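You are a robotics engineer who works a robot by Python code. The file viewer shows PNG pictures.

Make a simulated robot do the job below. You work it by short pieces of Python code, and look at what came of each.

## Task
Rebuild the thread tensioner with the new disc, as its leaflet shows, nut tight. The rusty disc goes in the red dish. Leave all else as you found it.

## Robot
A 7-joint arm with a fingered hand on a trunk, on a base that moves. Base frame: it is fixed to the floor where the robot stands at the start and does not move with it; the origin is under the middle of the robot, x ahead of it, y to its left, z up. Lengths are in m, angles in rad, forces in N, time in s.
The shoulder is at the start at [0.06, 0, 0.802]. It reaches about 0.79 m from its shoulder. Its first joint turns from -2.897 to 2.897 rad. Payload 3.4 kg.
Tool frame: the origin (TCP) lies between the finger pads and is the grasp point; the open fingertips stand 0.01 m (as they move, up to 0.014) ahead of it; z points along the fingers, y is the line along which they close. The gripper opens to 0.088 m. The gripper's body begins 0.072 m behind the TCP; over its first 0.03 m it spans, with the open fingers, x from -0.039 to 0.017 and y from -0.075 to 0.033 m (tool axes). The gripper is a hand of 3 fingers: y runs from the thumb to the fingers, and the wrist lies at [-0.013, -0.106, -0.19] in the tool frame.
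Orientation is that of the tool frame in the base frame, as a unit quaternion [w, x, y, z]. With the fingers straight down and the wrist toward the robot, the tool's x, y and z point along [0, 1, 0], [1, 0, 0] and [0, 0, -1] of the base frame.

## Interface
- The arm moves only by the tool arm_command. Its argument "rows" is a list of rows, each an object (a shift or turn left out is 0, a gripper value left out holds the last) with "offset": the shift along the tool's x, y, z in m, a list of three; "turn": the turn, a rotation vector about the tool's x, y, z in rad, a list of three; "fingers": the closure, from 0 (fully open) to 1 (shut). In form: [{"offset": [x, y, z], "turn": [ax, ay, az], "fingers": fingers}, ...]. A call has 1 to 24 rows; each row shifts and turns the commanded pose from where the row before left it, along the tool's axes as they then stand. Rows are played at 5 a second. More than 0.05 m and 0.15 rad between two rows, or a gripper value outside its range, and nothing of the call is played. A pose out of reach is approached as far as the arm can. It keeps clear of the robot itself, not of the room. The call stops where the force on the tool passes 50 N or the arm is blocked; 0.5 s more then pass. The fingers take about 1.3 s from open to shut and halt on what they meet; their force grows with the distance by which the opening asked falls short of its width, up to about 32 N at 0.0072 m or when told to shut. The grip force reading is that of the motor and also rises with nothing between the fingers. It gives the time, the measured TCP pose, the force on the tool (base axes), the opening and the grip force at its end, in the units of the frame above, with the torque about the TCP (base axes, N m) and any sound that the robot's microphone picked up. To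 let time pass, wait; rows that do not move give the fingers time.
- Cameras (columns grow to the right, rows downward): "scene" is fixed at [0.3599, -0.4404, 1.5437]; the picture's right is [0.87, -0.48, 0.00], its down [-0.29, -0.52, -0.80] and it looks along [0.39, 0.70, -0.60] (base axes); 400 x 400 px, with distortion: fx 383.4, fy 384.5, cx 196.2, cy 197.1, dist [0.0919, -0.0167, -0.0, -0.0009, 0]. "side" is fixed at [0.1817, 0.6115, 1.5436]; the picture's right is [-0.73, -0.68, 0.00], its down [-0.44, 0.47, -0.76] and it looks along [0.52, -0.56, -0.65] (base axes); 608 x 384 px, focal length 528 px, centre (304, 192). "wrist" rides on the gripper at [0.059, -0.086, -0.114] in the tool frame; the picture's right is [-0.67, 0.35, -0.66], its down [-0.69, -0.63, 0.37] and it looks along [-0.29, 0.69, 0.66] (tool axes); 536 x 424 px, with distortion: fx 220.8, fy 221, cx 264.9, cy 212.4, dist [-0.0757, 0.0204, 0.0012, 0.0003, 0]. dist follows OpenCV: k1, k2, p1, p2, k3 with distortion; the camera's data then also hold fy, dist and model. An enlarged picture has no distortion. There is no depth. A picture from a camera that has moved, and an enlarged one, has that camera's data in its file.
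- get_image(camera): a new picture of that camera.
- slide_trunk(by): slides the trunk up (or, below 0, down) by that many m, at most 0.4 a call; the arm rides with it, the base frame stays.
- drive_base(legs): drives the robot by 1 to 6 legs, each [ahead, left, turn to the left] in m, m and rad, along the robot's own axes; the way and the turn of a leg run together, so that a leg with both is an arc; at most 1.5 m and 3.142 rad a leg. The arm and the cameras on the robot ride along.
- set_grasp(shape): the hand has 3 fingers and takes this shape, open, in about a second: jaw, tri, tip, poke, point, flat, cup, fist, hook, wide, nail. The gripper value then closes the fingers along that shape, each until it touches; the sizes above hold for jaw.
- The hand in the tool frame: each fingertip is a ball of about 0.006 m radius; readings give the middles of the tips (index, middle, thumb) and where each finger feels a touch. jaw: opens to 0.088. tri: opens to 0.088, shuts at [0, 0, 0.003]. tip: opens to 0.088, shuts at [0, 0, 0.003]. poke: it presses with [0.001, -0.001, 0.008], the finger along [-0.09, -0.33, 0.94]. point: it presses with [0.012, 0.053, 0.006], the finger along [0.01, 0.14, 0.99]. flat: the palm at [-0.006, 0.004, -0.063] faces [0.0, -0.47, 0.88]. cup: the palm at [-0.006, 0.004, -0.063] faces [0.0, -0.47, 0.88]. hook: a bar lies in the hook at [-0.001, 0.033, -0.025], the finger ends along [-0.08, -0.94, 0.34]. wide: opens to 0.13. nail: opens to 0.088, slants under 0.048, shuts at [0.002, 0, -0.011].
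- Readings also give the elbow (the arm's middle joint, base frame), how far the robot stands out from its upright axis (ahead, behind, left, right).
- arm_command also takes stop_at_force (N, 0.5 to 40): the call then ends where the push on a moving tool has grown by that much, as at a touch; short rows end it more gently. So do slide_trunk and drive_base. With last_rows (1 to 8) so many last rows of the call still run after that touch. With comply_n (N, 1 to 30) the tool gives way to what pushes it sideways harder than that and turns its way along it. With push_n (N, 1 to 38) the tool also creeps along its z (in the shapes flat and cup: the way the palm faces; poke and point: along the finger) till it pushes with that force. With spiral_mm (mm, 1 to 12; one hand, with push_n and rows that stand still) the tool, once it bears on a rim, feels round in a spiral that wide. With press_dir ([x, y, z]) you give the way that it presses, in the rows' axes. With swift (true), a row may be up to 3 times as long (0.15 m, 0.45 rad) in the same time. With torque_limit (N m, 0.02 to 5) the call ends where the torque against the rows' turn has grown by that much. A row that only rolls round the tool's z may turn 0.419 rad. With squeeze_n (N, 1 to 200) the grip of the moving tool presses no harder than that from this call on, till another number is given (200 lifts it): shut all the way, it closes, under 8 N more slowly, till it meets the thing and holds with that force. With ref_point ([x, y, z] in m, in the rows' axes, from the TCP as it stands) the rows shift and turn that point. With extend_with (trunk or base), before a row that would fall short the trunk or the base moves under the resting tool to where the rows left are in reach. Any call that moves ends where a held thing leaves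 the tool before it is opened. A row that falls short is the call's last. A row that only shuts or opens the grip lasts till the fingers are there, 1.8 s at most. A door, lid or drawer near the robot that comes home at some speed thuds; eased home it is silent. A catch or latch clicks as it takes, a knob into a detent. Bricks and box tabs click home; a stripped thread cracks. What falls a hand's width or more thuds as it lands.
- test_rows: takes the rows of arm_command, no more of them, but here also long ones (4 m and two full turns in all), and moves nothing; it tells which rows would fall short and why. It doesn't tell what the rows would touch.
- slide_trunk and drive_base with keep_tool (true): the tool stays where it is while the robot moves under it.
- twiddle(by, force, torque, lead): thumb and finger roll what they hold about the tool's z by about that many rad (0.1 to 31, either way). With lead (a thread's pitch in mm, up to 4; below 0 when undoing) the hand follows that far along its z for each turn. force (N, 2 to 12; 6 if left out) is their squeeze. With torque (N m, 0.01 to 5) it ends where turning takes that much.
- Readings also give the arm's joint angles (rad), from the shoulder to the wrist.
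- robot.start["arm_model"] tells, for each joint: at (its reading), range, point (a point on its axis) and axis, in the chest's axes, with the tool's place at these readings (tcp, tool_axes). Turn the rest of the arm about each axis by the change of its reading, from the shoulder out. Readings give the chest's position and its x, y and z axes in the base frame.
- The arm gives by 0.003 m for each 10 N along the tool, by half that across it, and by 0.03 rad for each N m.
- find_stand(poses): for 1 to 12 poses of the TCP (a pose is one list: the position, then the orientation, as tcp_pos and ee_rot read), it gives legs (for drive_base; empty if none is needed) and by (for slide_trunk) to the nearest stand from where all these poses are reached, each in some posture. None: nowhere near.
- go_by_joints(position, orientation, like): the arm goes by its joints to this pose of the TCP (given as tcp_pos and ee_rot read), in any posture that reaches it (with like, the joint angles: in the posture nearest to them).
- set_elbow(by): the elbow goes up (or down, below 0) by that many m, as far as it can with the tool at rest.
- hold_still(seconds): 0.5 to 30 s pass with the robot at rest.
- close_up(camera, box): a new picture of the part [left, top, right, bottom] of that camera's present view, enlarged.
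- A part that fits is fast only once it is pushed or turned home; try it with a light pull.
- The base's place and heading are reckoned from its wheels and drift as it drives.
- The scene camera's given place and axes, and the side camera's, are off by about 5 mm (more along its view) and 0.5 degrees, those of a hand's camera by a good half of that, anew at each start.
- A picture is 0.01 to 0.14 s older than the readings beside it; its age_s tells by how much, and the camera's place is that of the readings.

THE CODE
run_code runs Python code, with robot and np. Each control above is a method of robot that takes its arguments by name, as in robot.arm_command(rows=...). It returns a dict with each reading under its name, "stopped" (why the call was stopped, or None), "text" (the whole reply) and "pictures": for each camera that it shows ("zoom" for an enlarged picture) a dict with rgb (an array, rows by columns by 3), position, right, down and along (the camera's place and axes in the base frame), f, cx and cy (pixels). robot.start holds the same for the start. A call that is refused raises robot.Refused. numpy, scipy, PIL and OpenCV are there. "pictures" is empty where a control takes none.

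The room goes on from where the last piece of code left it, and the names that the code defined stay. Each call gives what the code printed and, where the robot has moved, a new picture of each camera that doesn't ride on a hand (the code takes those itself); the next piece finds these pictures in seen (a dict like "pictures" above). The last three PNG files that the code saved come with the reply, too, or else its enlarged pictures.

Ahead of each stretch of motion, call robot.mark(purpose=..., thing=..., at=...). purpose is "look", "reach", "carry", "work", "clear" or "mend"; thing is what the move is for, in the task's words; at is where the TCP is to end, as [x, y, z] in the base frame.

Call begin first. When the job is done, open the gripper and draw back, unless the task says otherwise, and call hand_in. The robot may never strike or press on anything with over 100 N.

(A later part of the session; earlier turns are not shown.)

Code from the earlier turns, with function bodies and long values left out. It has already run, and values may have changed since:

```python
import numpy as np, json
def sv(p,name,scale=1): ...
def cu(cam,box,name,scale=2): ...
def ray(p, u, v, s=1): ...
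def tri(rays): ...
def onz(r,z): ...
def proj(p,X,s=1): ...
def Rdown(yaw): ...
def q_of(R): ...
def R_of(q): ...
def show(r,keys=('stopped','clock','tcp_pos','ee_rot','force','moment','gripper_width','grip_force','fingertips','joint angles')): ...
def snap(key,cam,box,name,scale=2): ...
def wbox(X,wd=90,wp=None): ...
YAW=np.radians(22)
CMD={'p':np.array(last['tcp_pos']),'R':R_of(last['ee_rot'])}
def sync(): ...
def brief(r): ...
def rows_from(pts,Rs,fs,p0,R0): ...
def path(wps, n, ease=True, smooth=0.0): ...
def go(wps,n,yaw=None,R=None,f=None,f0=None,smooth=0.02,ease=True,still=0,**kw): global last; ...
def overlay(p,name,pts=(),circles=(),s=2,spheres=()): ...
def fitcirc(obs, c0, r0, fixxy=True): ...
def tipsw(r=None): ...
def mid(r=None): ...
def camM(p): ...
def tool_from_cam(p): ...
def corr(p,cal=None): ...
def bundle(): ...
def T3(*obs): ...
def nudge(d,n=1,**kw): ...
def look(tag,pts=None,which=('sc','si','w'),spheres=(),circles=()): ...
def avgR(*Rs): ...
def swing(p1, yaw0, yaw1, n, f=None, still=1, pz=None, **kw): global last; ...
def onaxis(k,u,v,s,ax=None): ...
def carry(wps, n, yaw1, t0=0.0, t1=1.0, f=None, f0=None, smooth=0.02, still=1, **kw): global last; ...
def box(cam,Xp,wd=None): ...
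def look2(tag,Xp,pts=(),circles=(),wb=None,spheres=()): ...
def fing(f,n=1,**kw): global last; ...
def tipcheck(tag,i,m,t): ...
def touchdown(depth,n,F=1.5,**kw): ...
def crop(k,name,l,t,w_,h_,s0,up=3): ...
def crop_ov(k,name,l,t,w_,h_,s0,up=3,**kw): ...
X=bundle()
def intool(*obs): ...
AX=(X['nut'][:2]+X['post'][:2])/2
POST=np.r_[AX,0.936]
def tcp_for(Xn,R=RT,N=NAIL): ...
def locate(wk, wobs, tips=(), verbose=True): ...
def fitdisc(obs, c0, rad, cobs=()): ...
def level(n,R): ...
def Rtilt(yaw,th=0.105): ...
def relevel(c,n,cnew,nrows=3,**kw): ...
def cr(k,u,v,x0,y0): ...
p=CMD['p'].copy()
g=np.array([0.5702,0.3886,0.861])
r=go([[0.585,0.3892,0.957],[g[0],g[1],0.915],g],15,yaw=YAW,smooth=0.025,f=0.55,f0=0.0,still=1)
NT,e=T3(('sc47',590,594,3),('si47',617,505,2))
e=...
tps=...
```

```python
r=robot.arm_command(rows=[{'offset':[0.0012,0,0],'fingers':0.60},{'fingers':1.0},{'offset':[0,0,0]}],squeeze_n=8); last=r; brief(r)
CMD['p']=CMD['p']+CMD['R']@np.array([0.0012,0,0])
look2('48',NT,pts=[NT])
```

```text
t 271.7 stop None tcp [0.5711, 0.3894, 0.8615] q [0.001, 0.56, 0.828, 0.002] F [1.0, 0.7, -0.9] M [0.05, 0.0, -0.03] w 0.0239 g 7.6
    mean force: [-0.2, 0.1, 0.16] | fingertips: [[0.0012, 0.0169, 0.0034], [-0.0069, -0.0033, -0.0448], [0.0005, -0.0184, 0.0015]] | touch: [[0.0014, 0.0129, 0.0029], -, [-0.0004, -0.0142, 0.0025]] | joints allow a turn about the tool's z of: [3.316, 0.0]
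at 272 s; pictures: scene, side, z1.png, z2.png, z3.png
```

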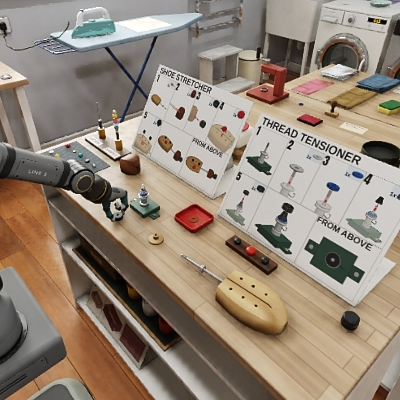

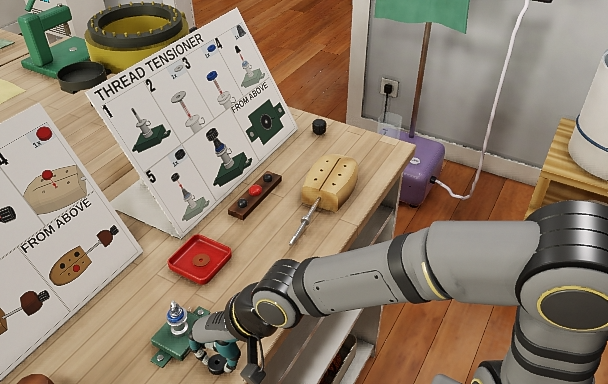

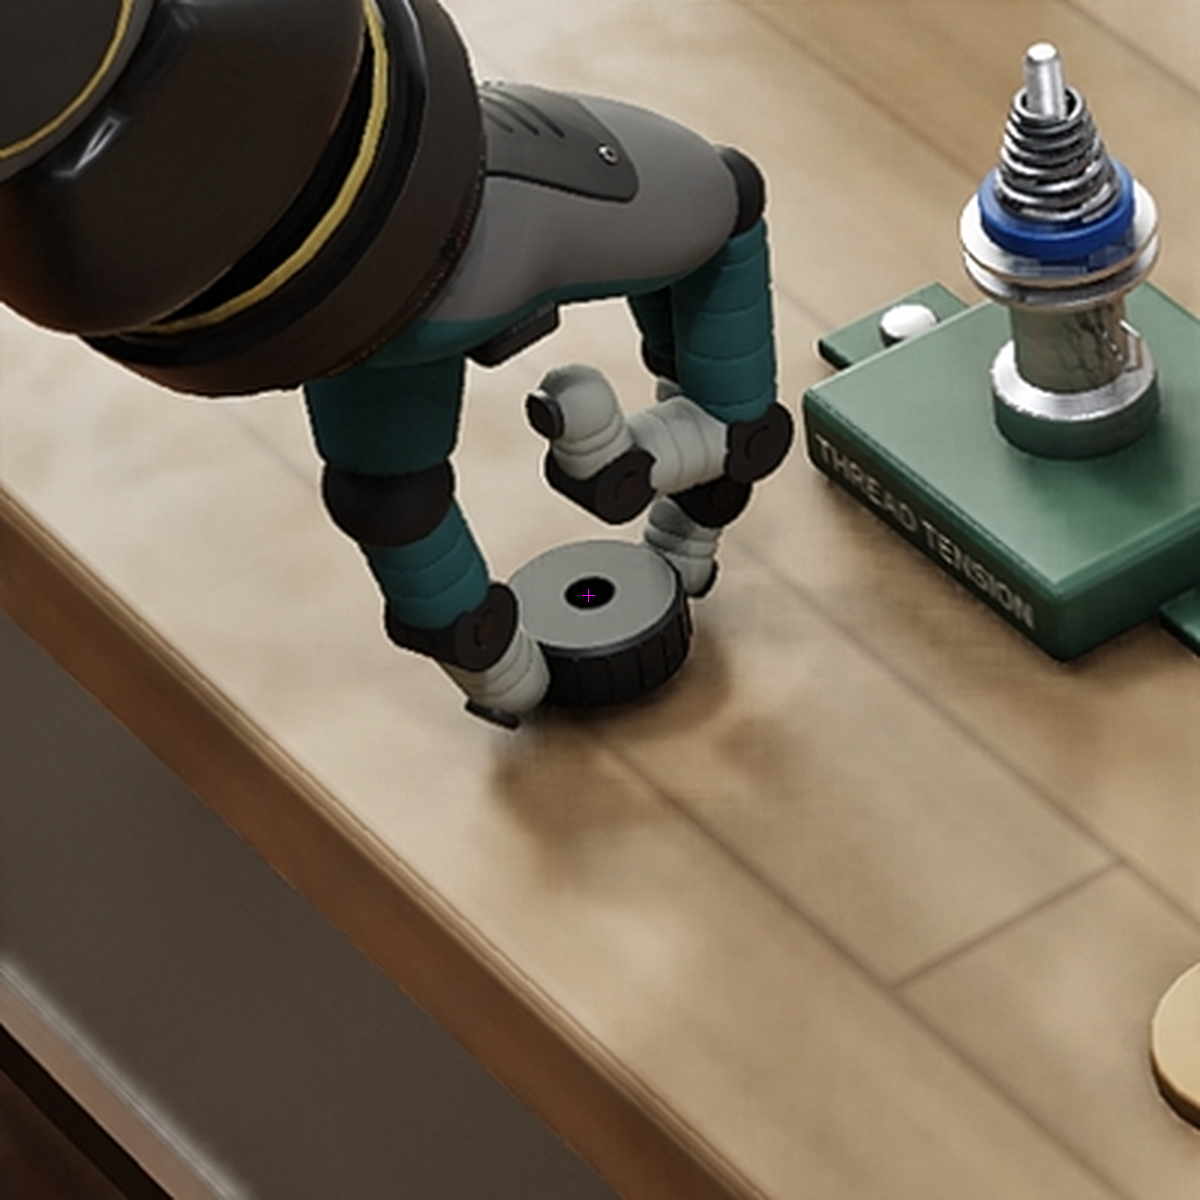

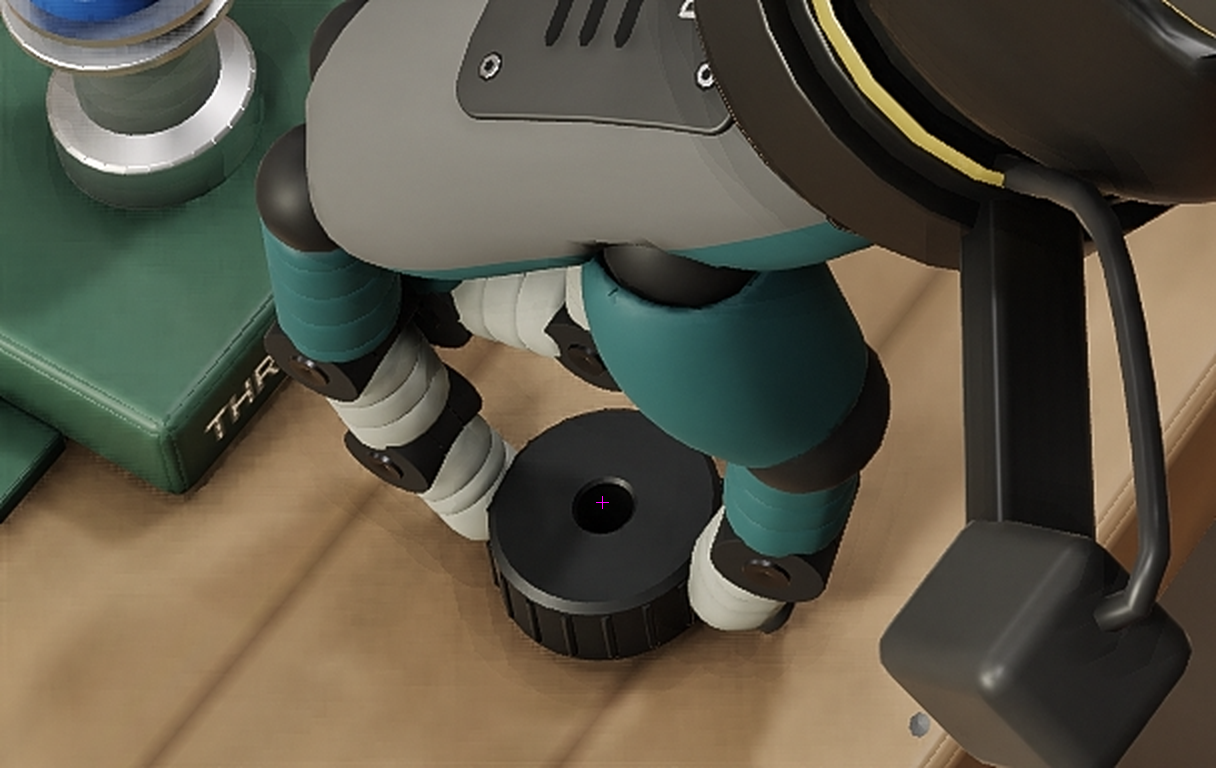

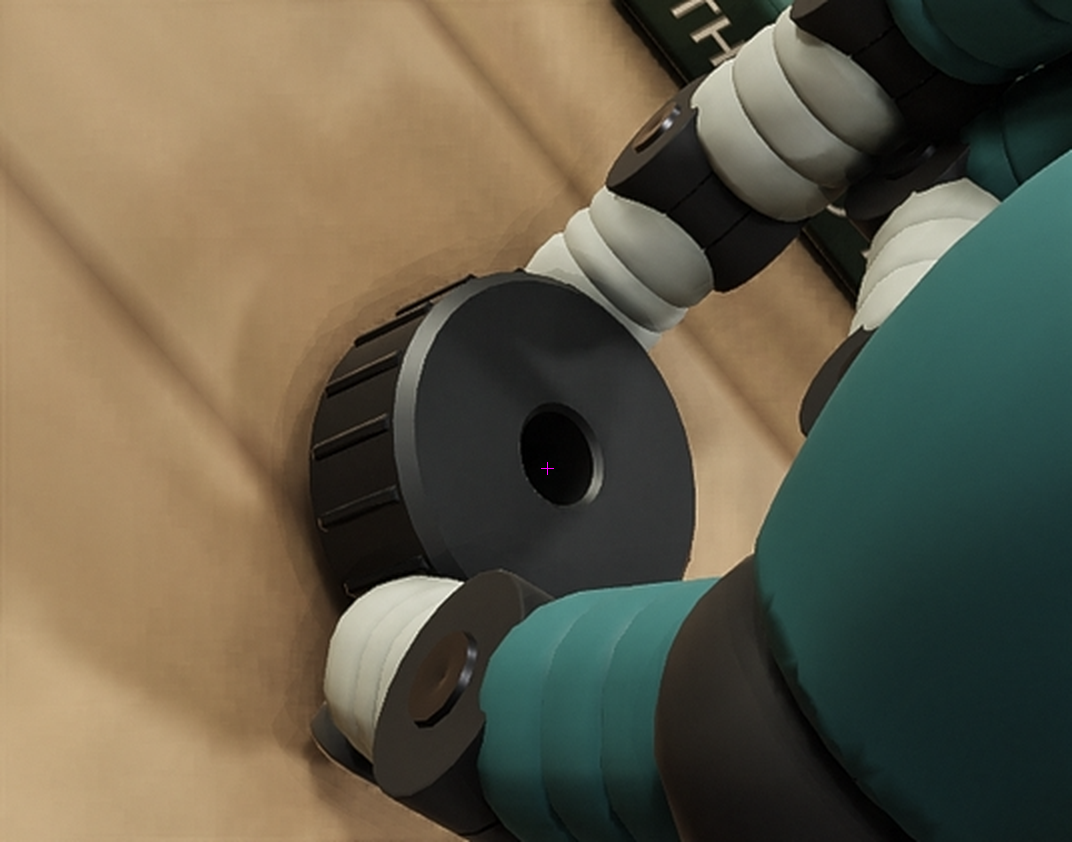

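```python
off=np.array([0.0005,-0.0007,0])
tgt=np.r_[AX,0.952]-Rdown(YAW)@off
robot.mark(purpose='carry',thing='knurled nut',at=[float(tgt[0]),float(tgt[1]),0.944])
p=CMD['p'].copy()
r=go([[p[0],p[1],0.925],[p[0]+0.024,p[1]+0.001,0.963],[tgt[0],tgt[1],0.963],tgt],17,yaw=YAW,smooth=0.02,still=1)
look('49',pts=[POST,np.r_[AX,0.9545]])
```

```text
t 275.8 stop None tcp [0.6555, 0.3909, 0.9534] q [0.001, 0.56, 0.828, 0.001] F [0.8, 0.4, 0.8] M [0.01, 0.0, 0.0] w 0.0223 g 8.1
    fingertips: [[-0.0001, 0.017, 0.0027], [-0.0072, -0.0015, -0.0498], [0.0005, -0.0184, 0.0015]] | touch: [[0.0003, 0.0142, 0.0025], -, [0.0003, -0.0134, 0.0023]] | joints allow a turn about the tool's z of: [1.92, -1.92]
at 276 s; pictures: scene, side, z1.png, z2.png, z3.png
```

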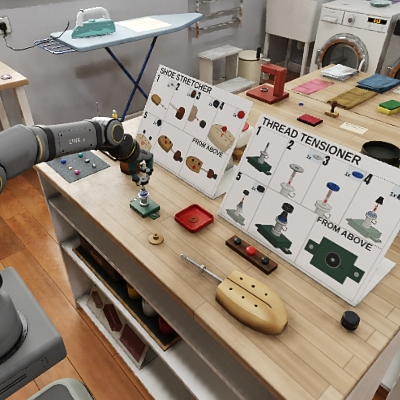

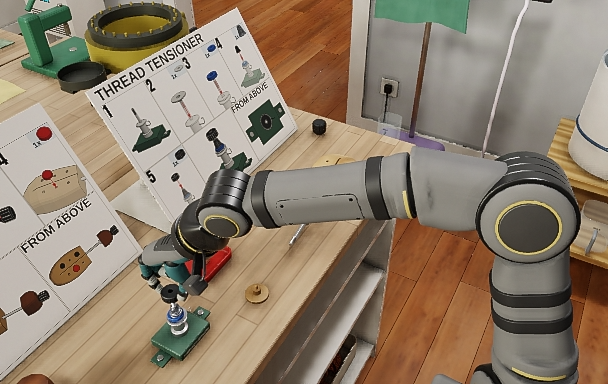

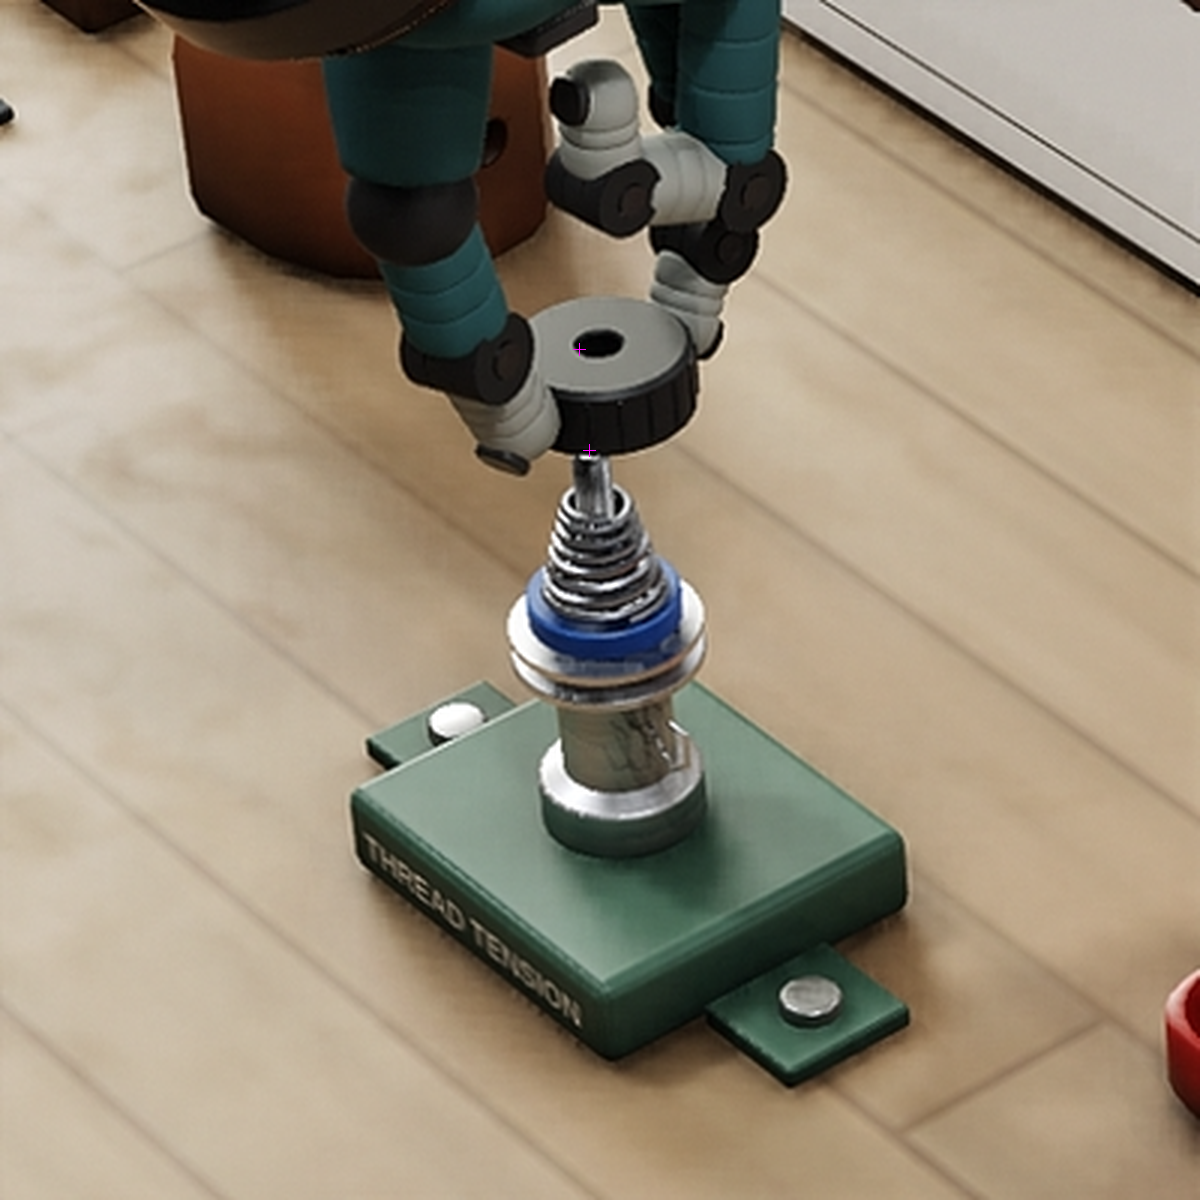

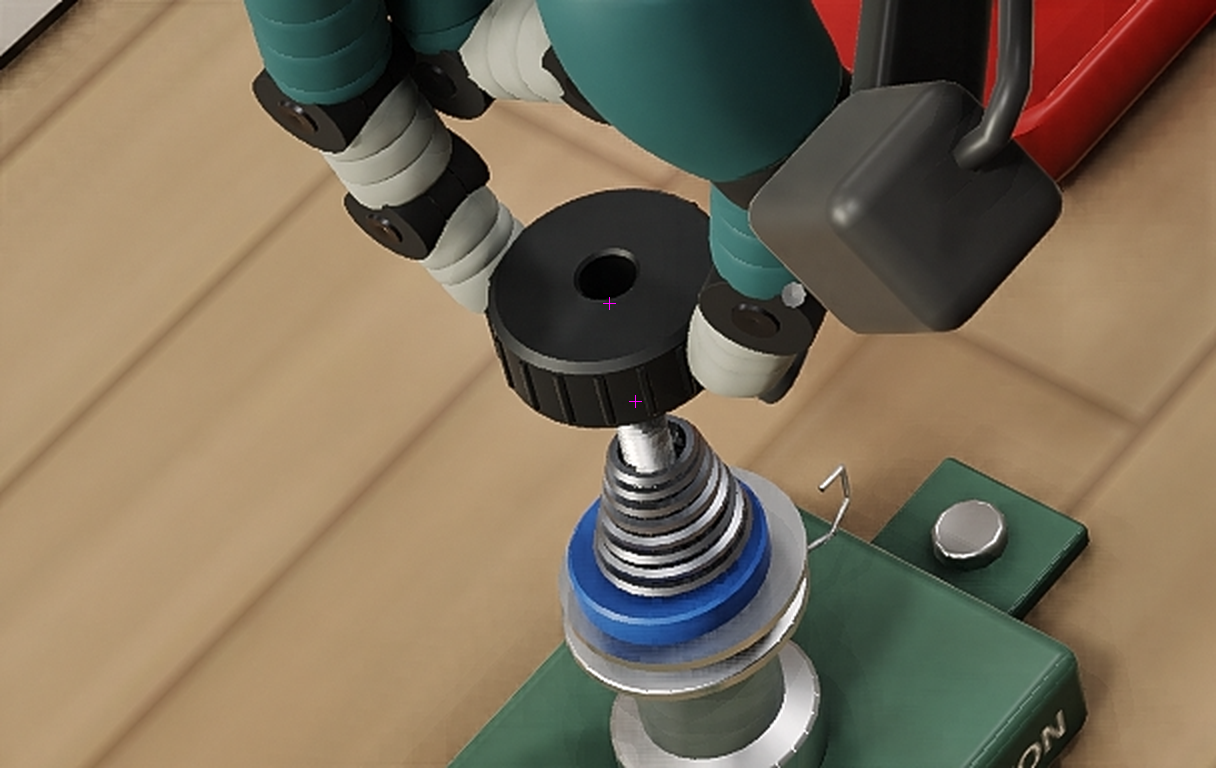

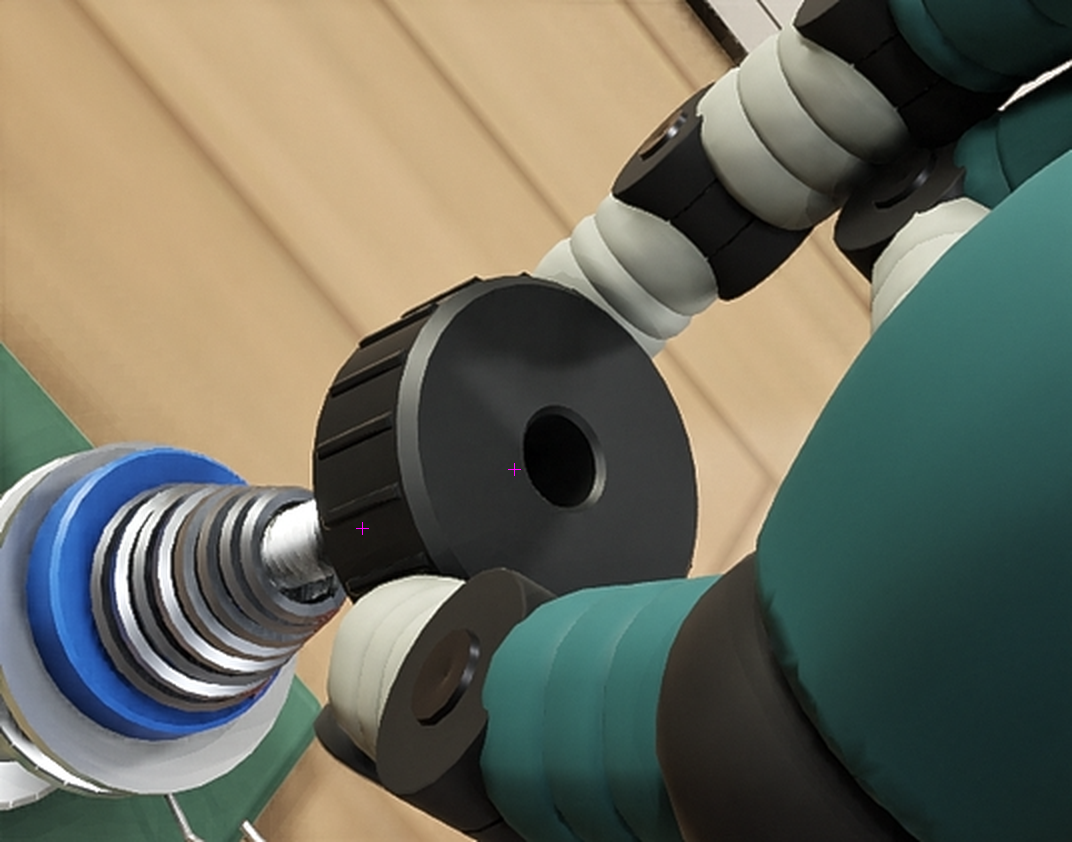

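```python
q,e=T3(('sc49',599,343,3),('si49',607,274,2)); print('nut top',q,e,np.round(1000*(q[:2]-AX),1))
q0,e=T3(('sc46',589,451,3),('si46',637,402,2)); print('post',q0,e)
q1,e=T3(('sc49',585,417,3),('si49',627,370,2)); print('old nut',q1,e)
print(CMD)
```

```text
nut top [0.655  0.3911 0.956 ] [0.09 0.09] [ 2.6 -1.8]
post [0.6523 0.3928 0.936 ] [0.02 0.02]
old nut [0.6523 0.393  0.9422] [0.05 0.05]
{'p': array([0.6533, 0.3927, 0.952 ]), 'R': array([[-0.3746,  0.9272,  0.    ],
       [ 0.9272,  0.3746,  0.    ],
       [ 0.    ,  0.    , -1.    ]])}
at 276 s; pictures: none, as the robot has not moved
```

```python
r=nudge([-0.0026,0.0018,-0.0038],2,still=1)
look('50',pts=[POST,np.r_[AX,0.9522]])
```

```text
t 276.8 stop None tcp [0.6525, 0.3945, 0.9489] q [0.001, 0.56, 0.828, 0.002] F [0.9, -0.3, 0.3] M [-0.02, 0.02, -0.03] w 0.0222 g 8.1
    fingertips: [[-0.0001, 0.017, 0.0027], [-0.0072, -0.0015, -0.0498], [-0.0015, -0.0172, 0.0022]] | touch: [[-0.0005, 0.0138, 0.0028], -, [-0.0004, -0.013, 0.0023]] | joints allow a turn about the tool's z of: [1.92, -1.92]
at 277 s; pictures: scene, side, z1.png, z2.png, z3.png
```

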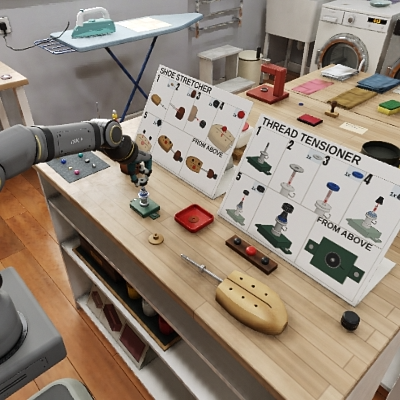

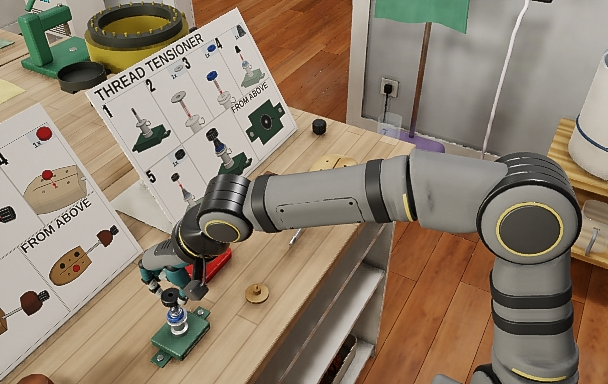

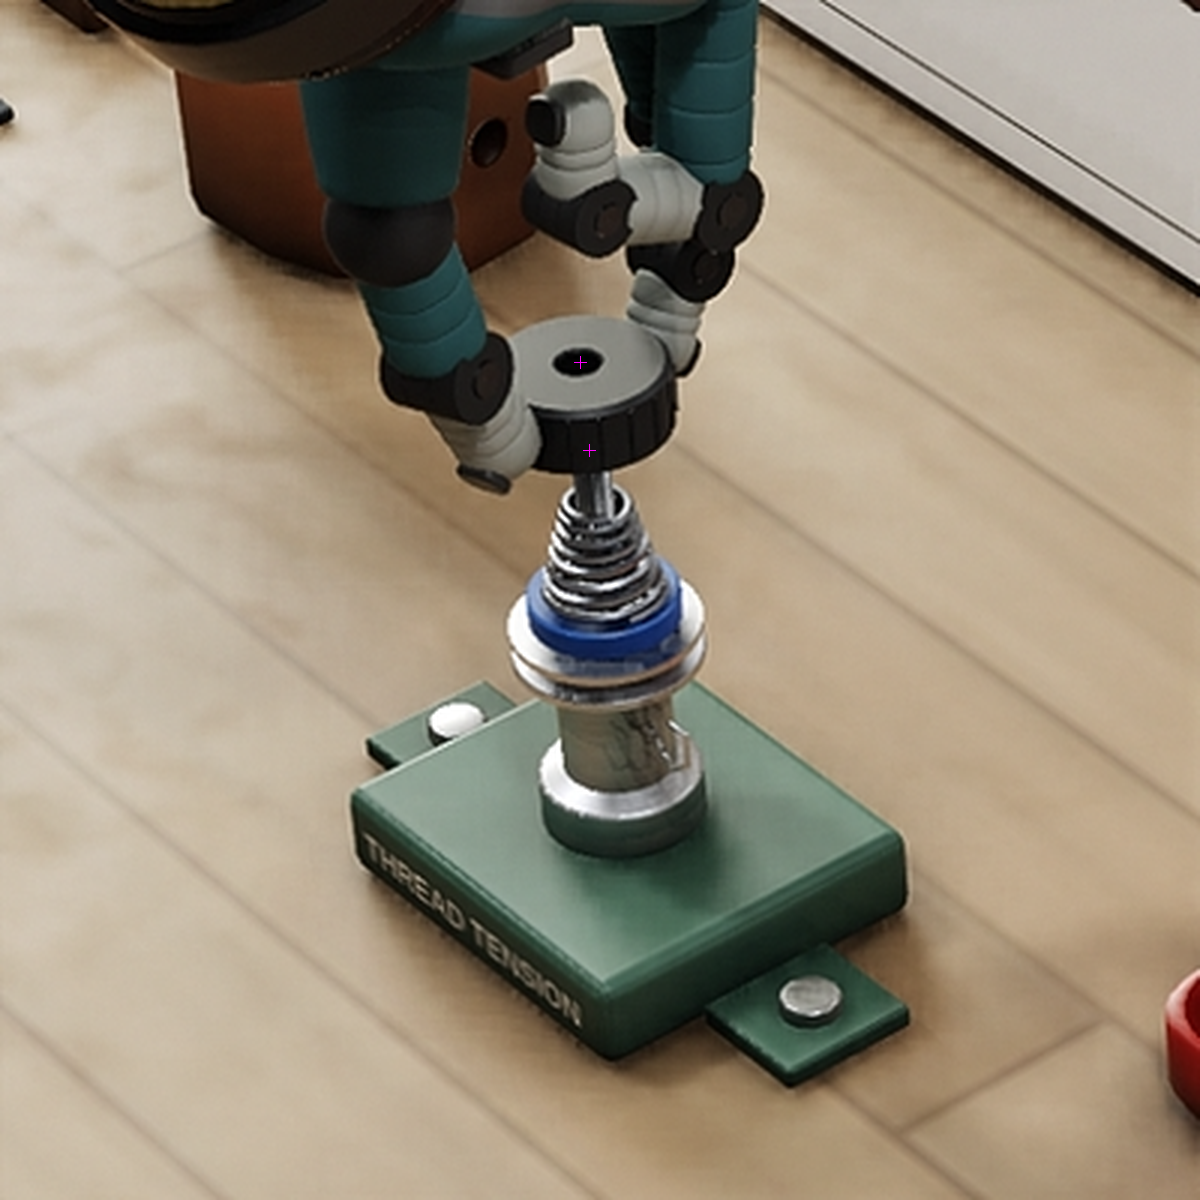

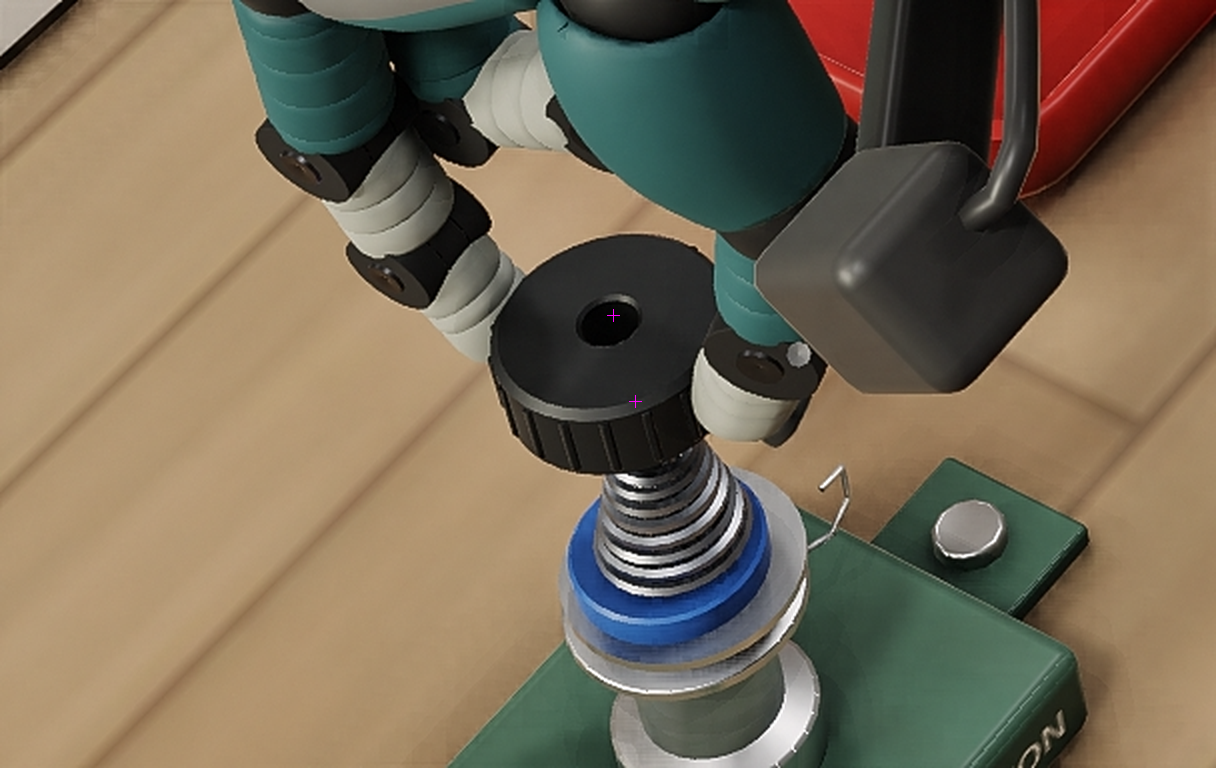

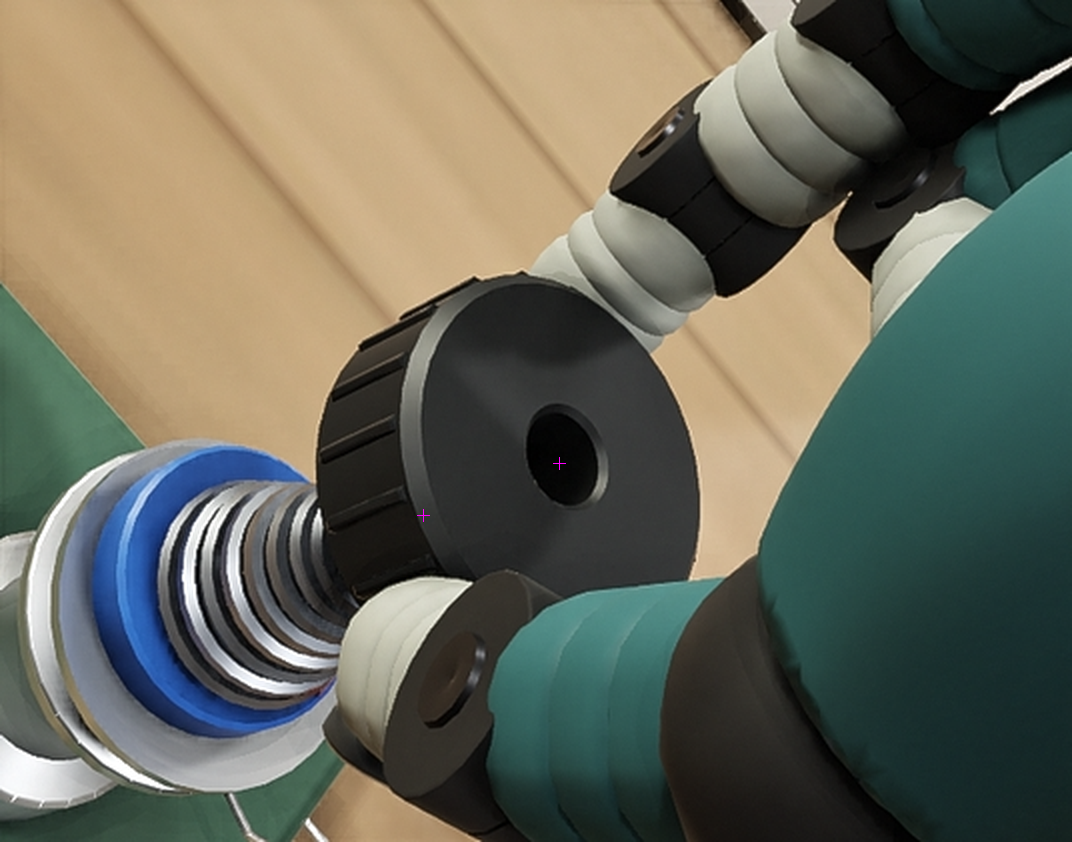

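```python
q,e=T3(('sc50',578,362,3),('si50',608,320,2)); print('nut top',q,e,np.round(1000*(q[:2]-AX),1))
# tilt from the top face's rim (inner edge of the chamfer)
obs=[('si50',u,v,2) for u,v in [(499,345),(510,376),(540,397),(590,408),(640,400),(680,376),(540,267),(580,246),(640,237),(690,252)]]+[('sc50',u,v,3) for u,v in [(540,405),(575,410),(620,402),(655,381),(667,354),(650,329),(610,317),(560,317),(525,328)]]
for rad in (0.0128,0.0131,0.0134):
    c,n,res=fitdisc(obs,q,rad,[('sc50',578,362,3),('si50',608,320,2)]); print(rad,c,n,res)
```

```text
nut top [0.6524 0.3936 0.9519] [0.14 0.14] [-0.1  0.7]
0.0128 [0.6525 0.3936 0.9518] [0.0066 0.0084 0.9999] [-0.04  0.07 -0.18  0.05  0.38  0.21  0.   -0.09 -0.04  0.14 -0.39  0.05
  0.1   0.12  0.31  0.34 -0.23  0.04  0.16]
0.0131 [0.6524 0.3936 0.9519] [0.0297 0.0173 0.9994] [-0.19 -0.17 -0.42 -0.13  0.27  0.08  0.02 -0.15 -0.3  -0.29 -0.34  0.1
 -0.02 -0.17  0.12  0.4  -0.1  -0.04 -0.18]
0.0134 [0.6522 0.3935 0.952 ] [0.0515 0.0254 0.9983] [-0.34 -0.4  -0.67 -0.3   0.15 -0.05  0.04 -0.2  -0.56 -0.71 -0.29  0.15
 -0.16 -0.45 -0.06  0.47  0.03 -0.13 -0.52]
at 277 s; pictures: none, as the robot has not moved
```

```python
p=CMD['p'].copy(); R0=CMD['R'].copy(); d=np.array([0,-0.0006,0])
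r=go([p+d+[0,0,-0.001],p+d+[0,0,-0.008]],8,smooth=0.0005,ease=False,stop_at_force=2.0)
if r['stopped']: CMD['p']=np.r_[(p+d)[:2],r['tcp_pos'][2]]; CMD['R']=R0
look('51',pts=[np.r_[AX,0.946]])
```

```text
t 279.0 stop stopped in row 8: the force on the tool changed by as much as was asked; the commanded pose now lies on the row's line, as far along as the tool got tcp [0.653, 0.3946, 0.9426] q [0.001, 0.56, 0.828, 0.001] F [0.8, 1.2, -0.8] M [0.01, -0.02, -0.01] w 0.0218 g 8.0
    fingertips: [[-0.0001, 0.017, 0.0027], [-0.0072, -0.0015, -0.0498], [-0.0002, -0.0177, 0.0038]] | touch: [[0.0004, 0.0139, 0.0028], -, [0.0016, -0.0125, 0.0033]] | joints allow a turn about the tool's z of: [2.094, -1.92] | stopped in row 8: the force on the tool changed by as much as was asked; the commanded pose now lies on the row's line, as far along as the tool got
at 279 s; pictures: scene, side, z1.png, z2.png, z3.png
```

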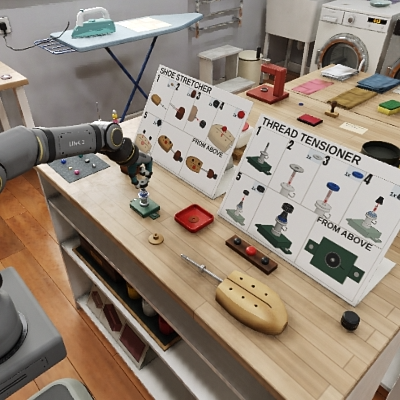

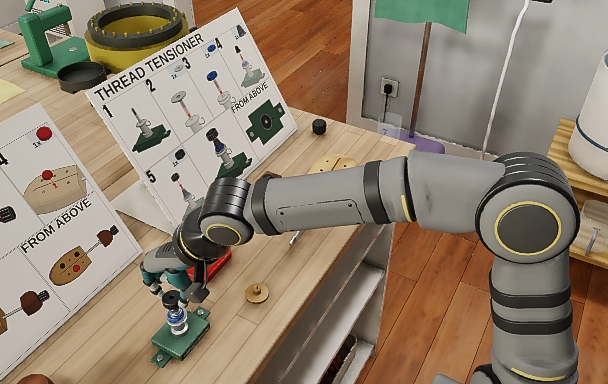

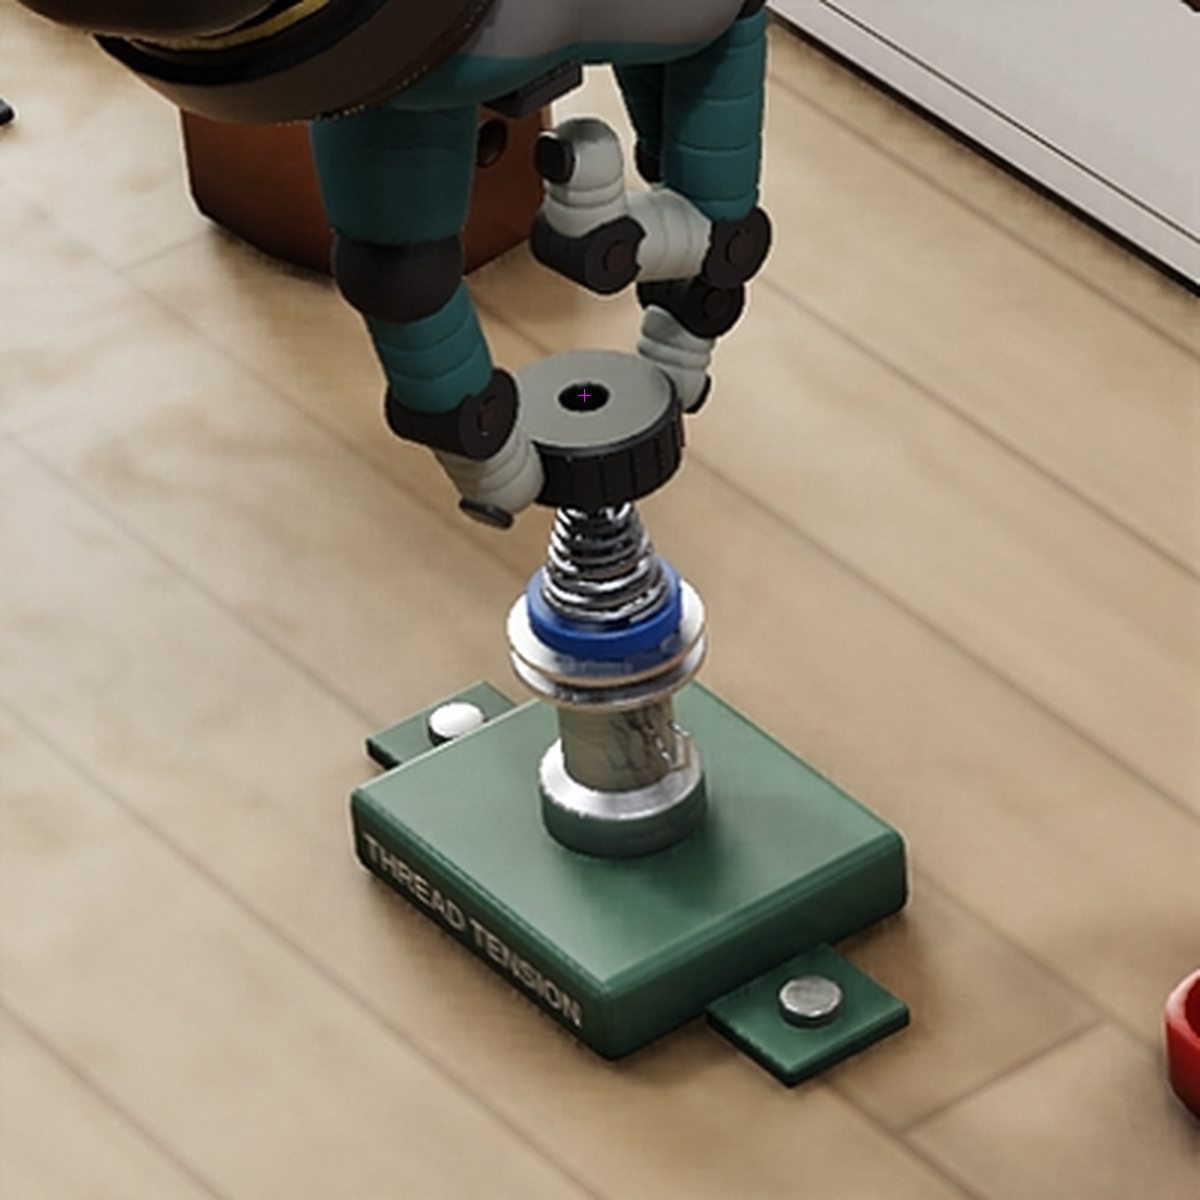

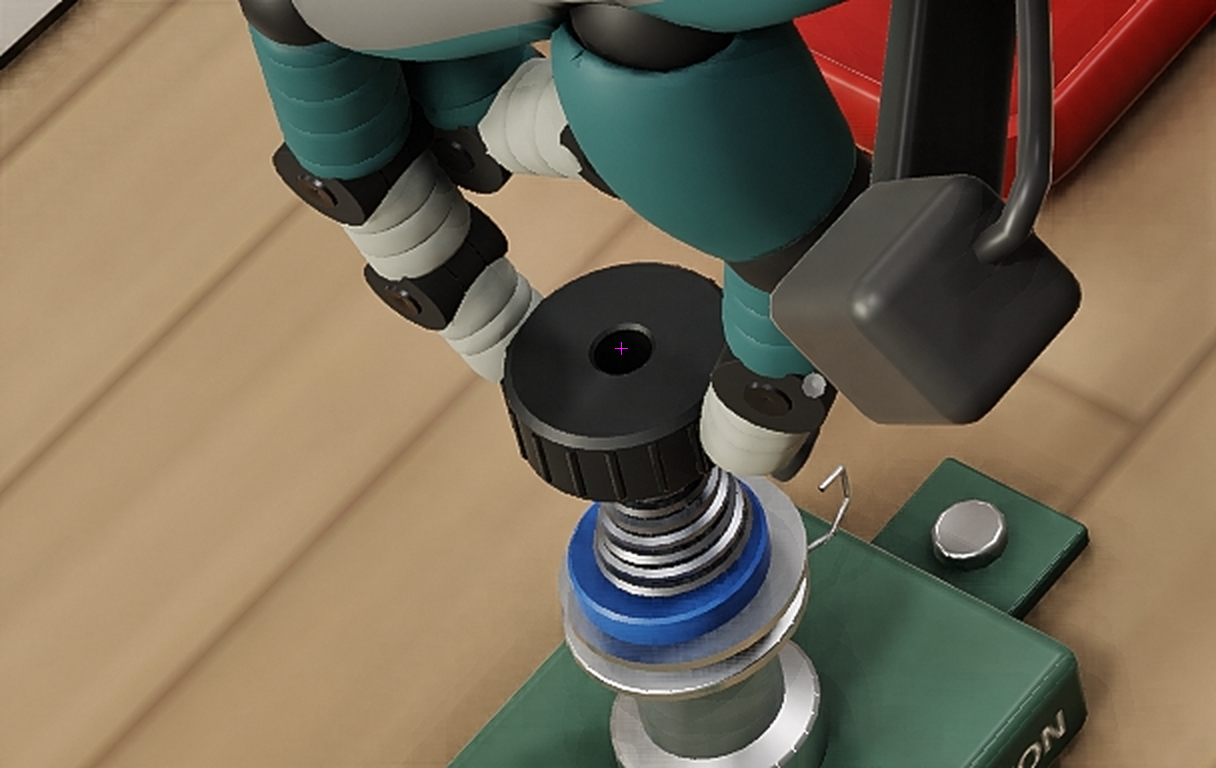

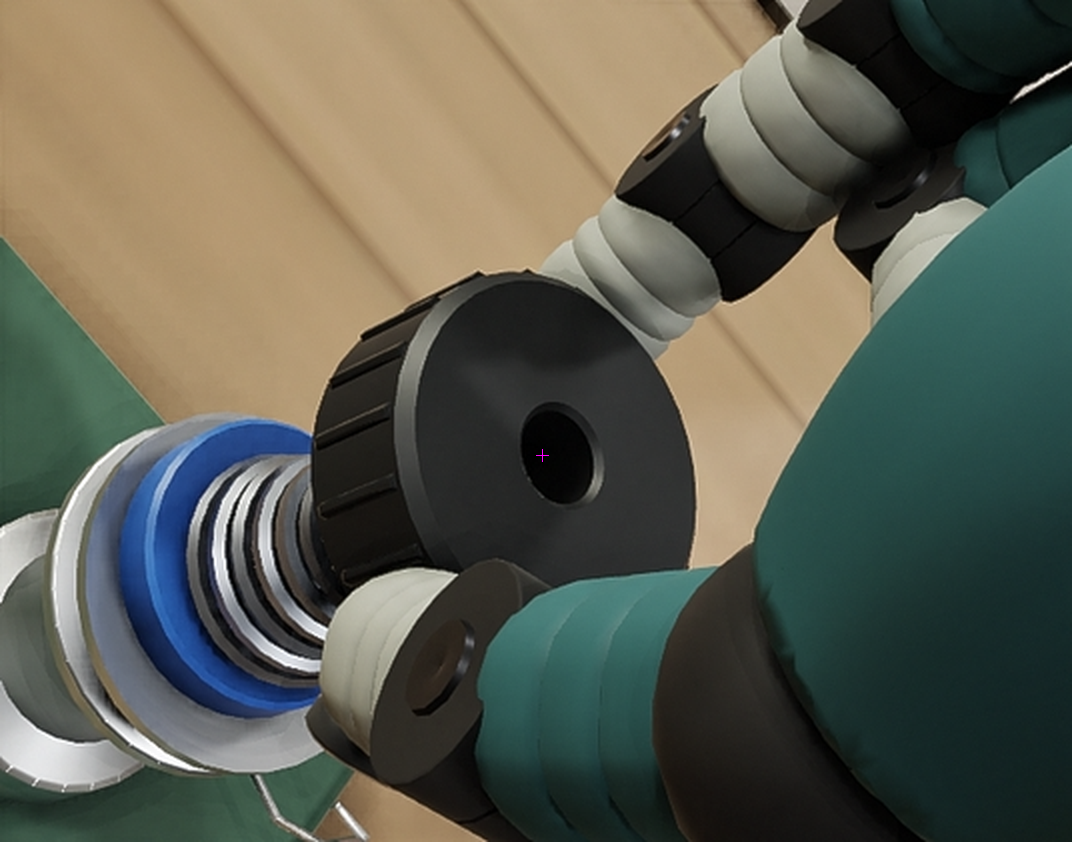

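```python
robot.mark(purpose='work',thing='knurled nut',at=[0.6524,0.3929,0.939])
r=robot.twiddle(by=7.0,force=8,torque=0.3,lead=1.0); last=r; sync(); brief(r)
print('yaw',np.degrees(np.arctan2(CMD['R'][1,1],CMD['R'][0,1])),'z axis',CMD['R'][:,2])
look('52',pts=[np.r_[AX,0.946],X['nut']])
```

```text
t 299.5 stop None tcp [0.653, 0.3945, 0.9422] q [0.001, 0.56, 0.828, 0.002] F [-0.4, 0.7, 1.1] M [0.04, 0.01, 0.01] w 0.0298 g 0.0
    fingertips: [[0.0045, 0.0214, 0.0032], [-0.0072, -0.0019, -0.0432], [-0.0046, -0.0211, 0.0029]] | fingers rolled: 6.964 | strokes: 10
yaw 21.856706114703943 z axis [ 0.0039  0.0022 -1.    ]
at 299 s; pictures: scene, side, z1.png, z2.png, z3.png
```

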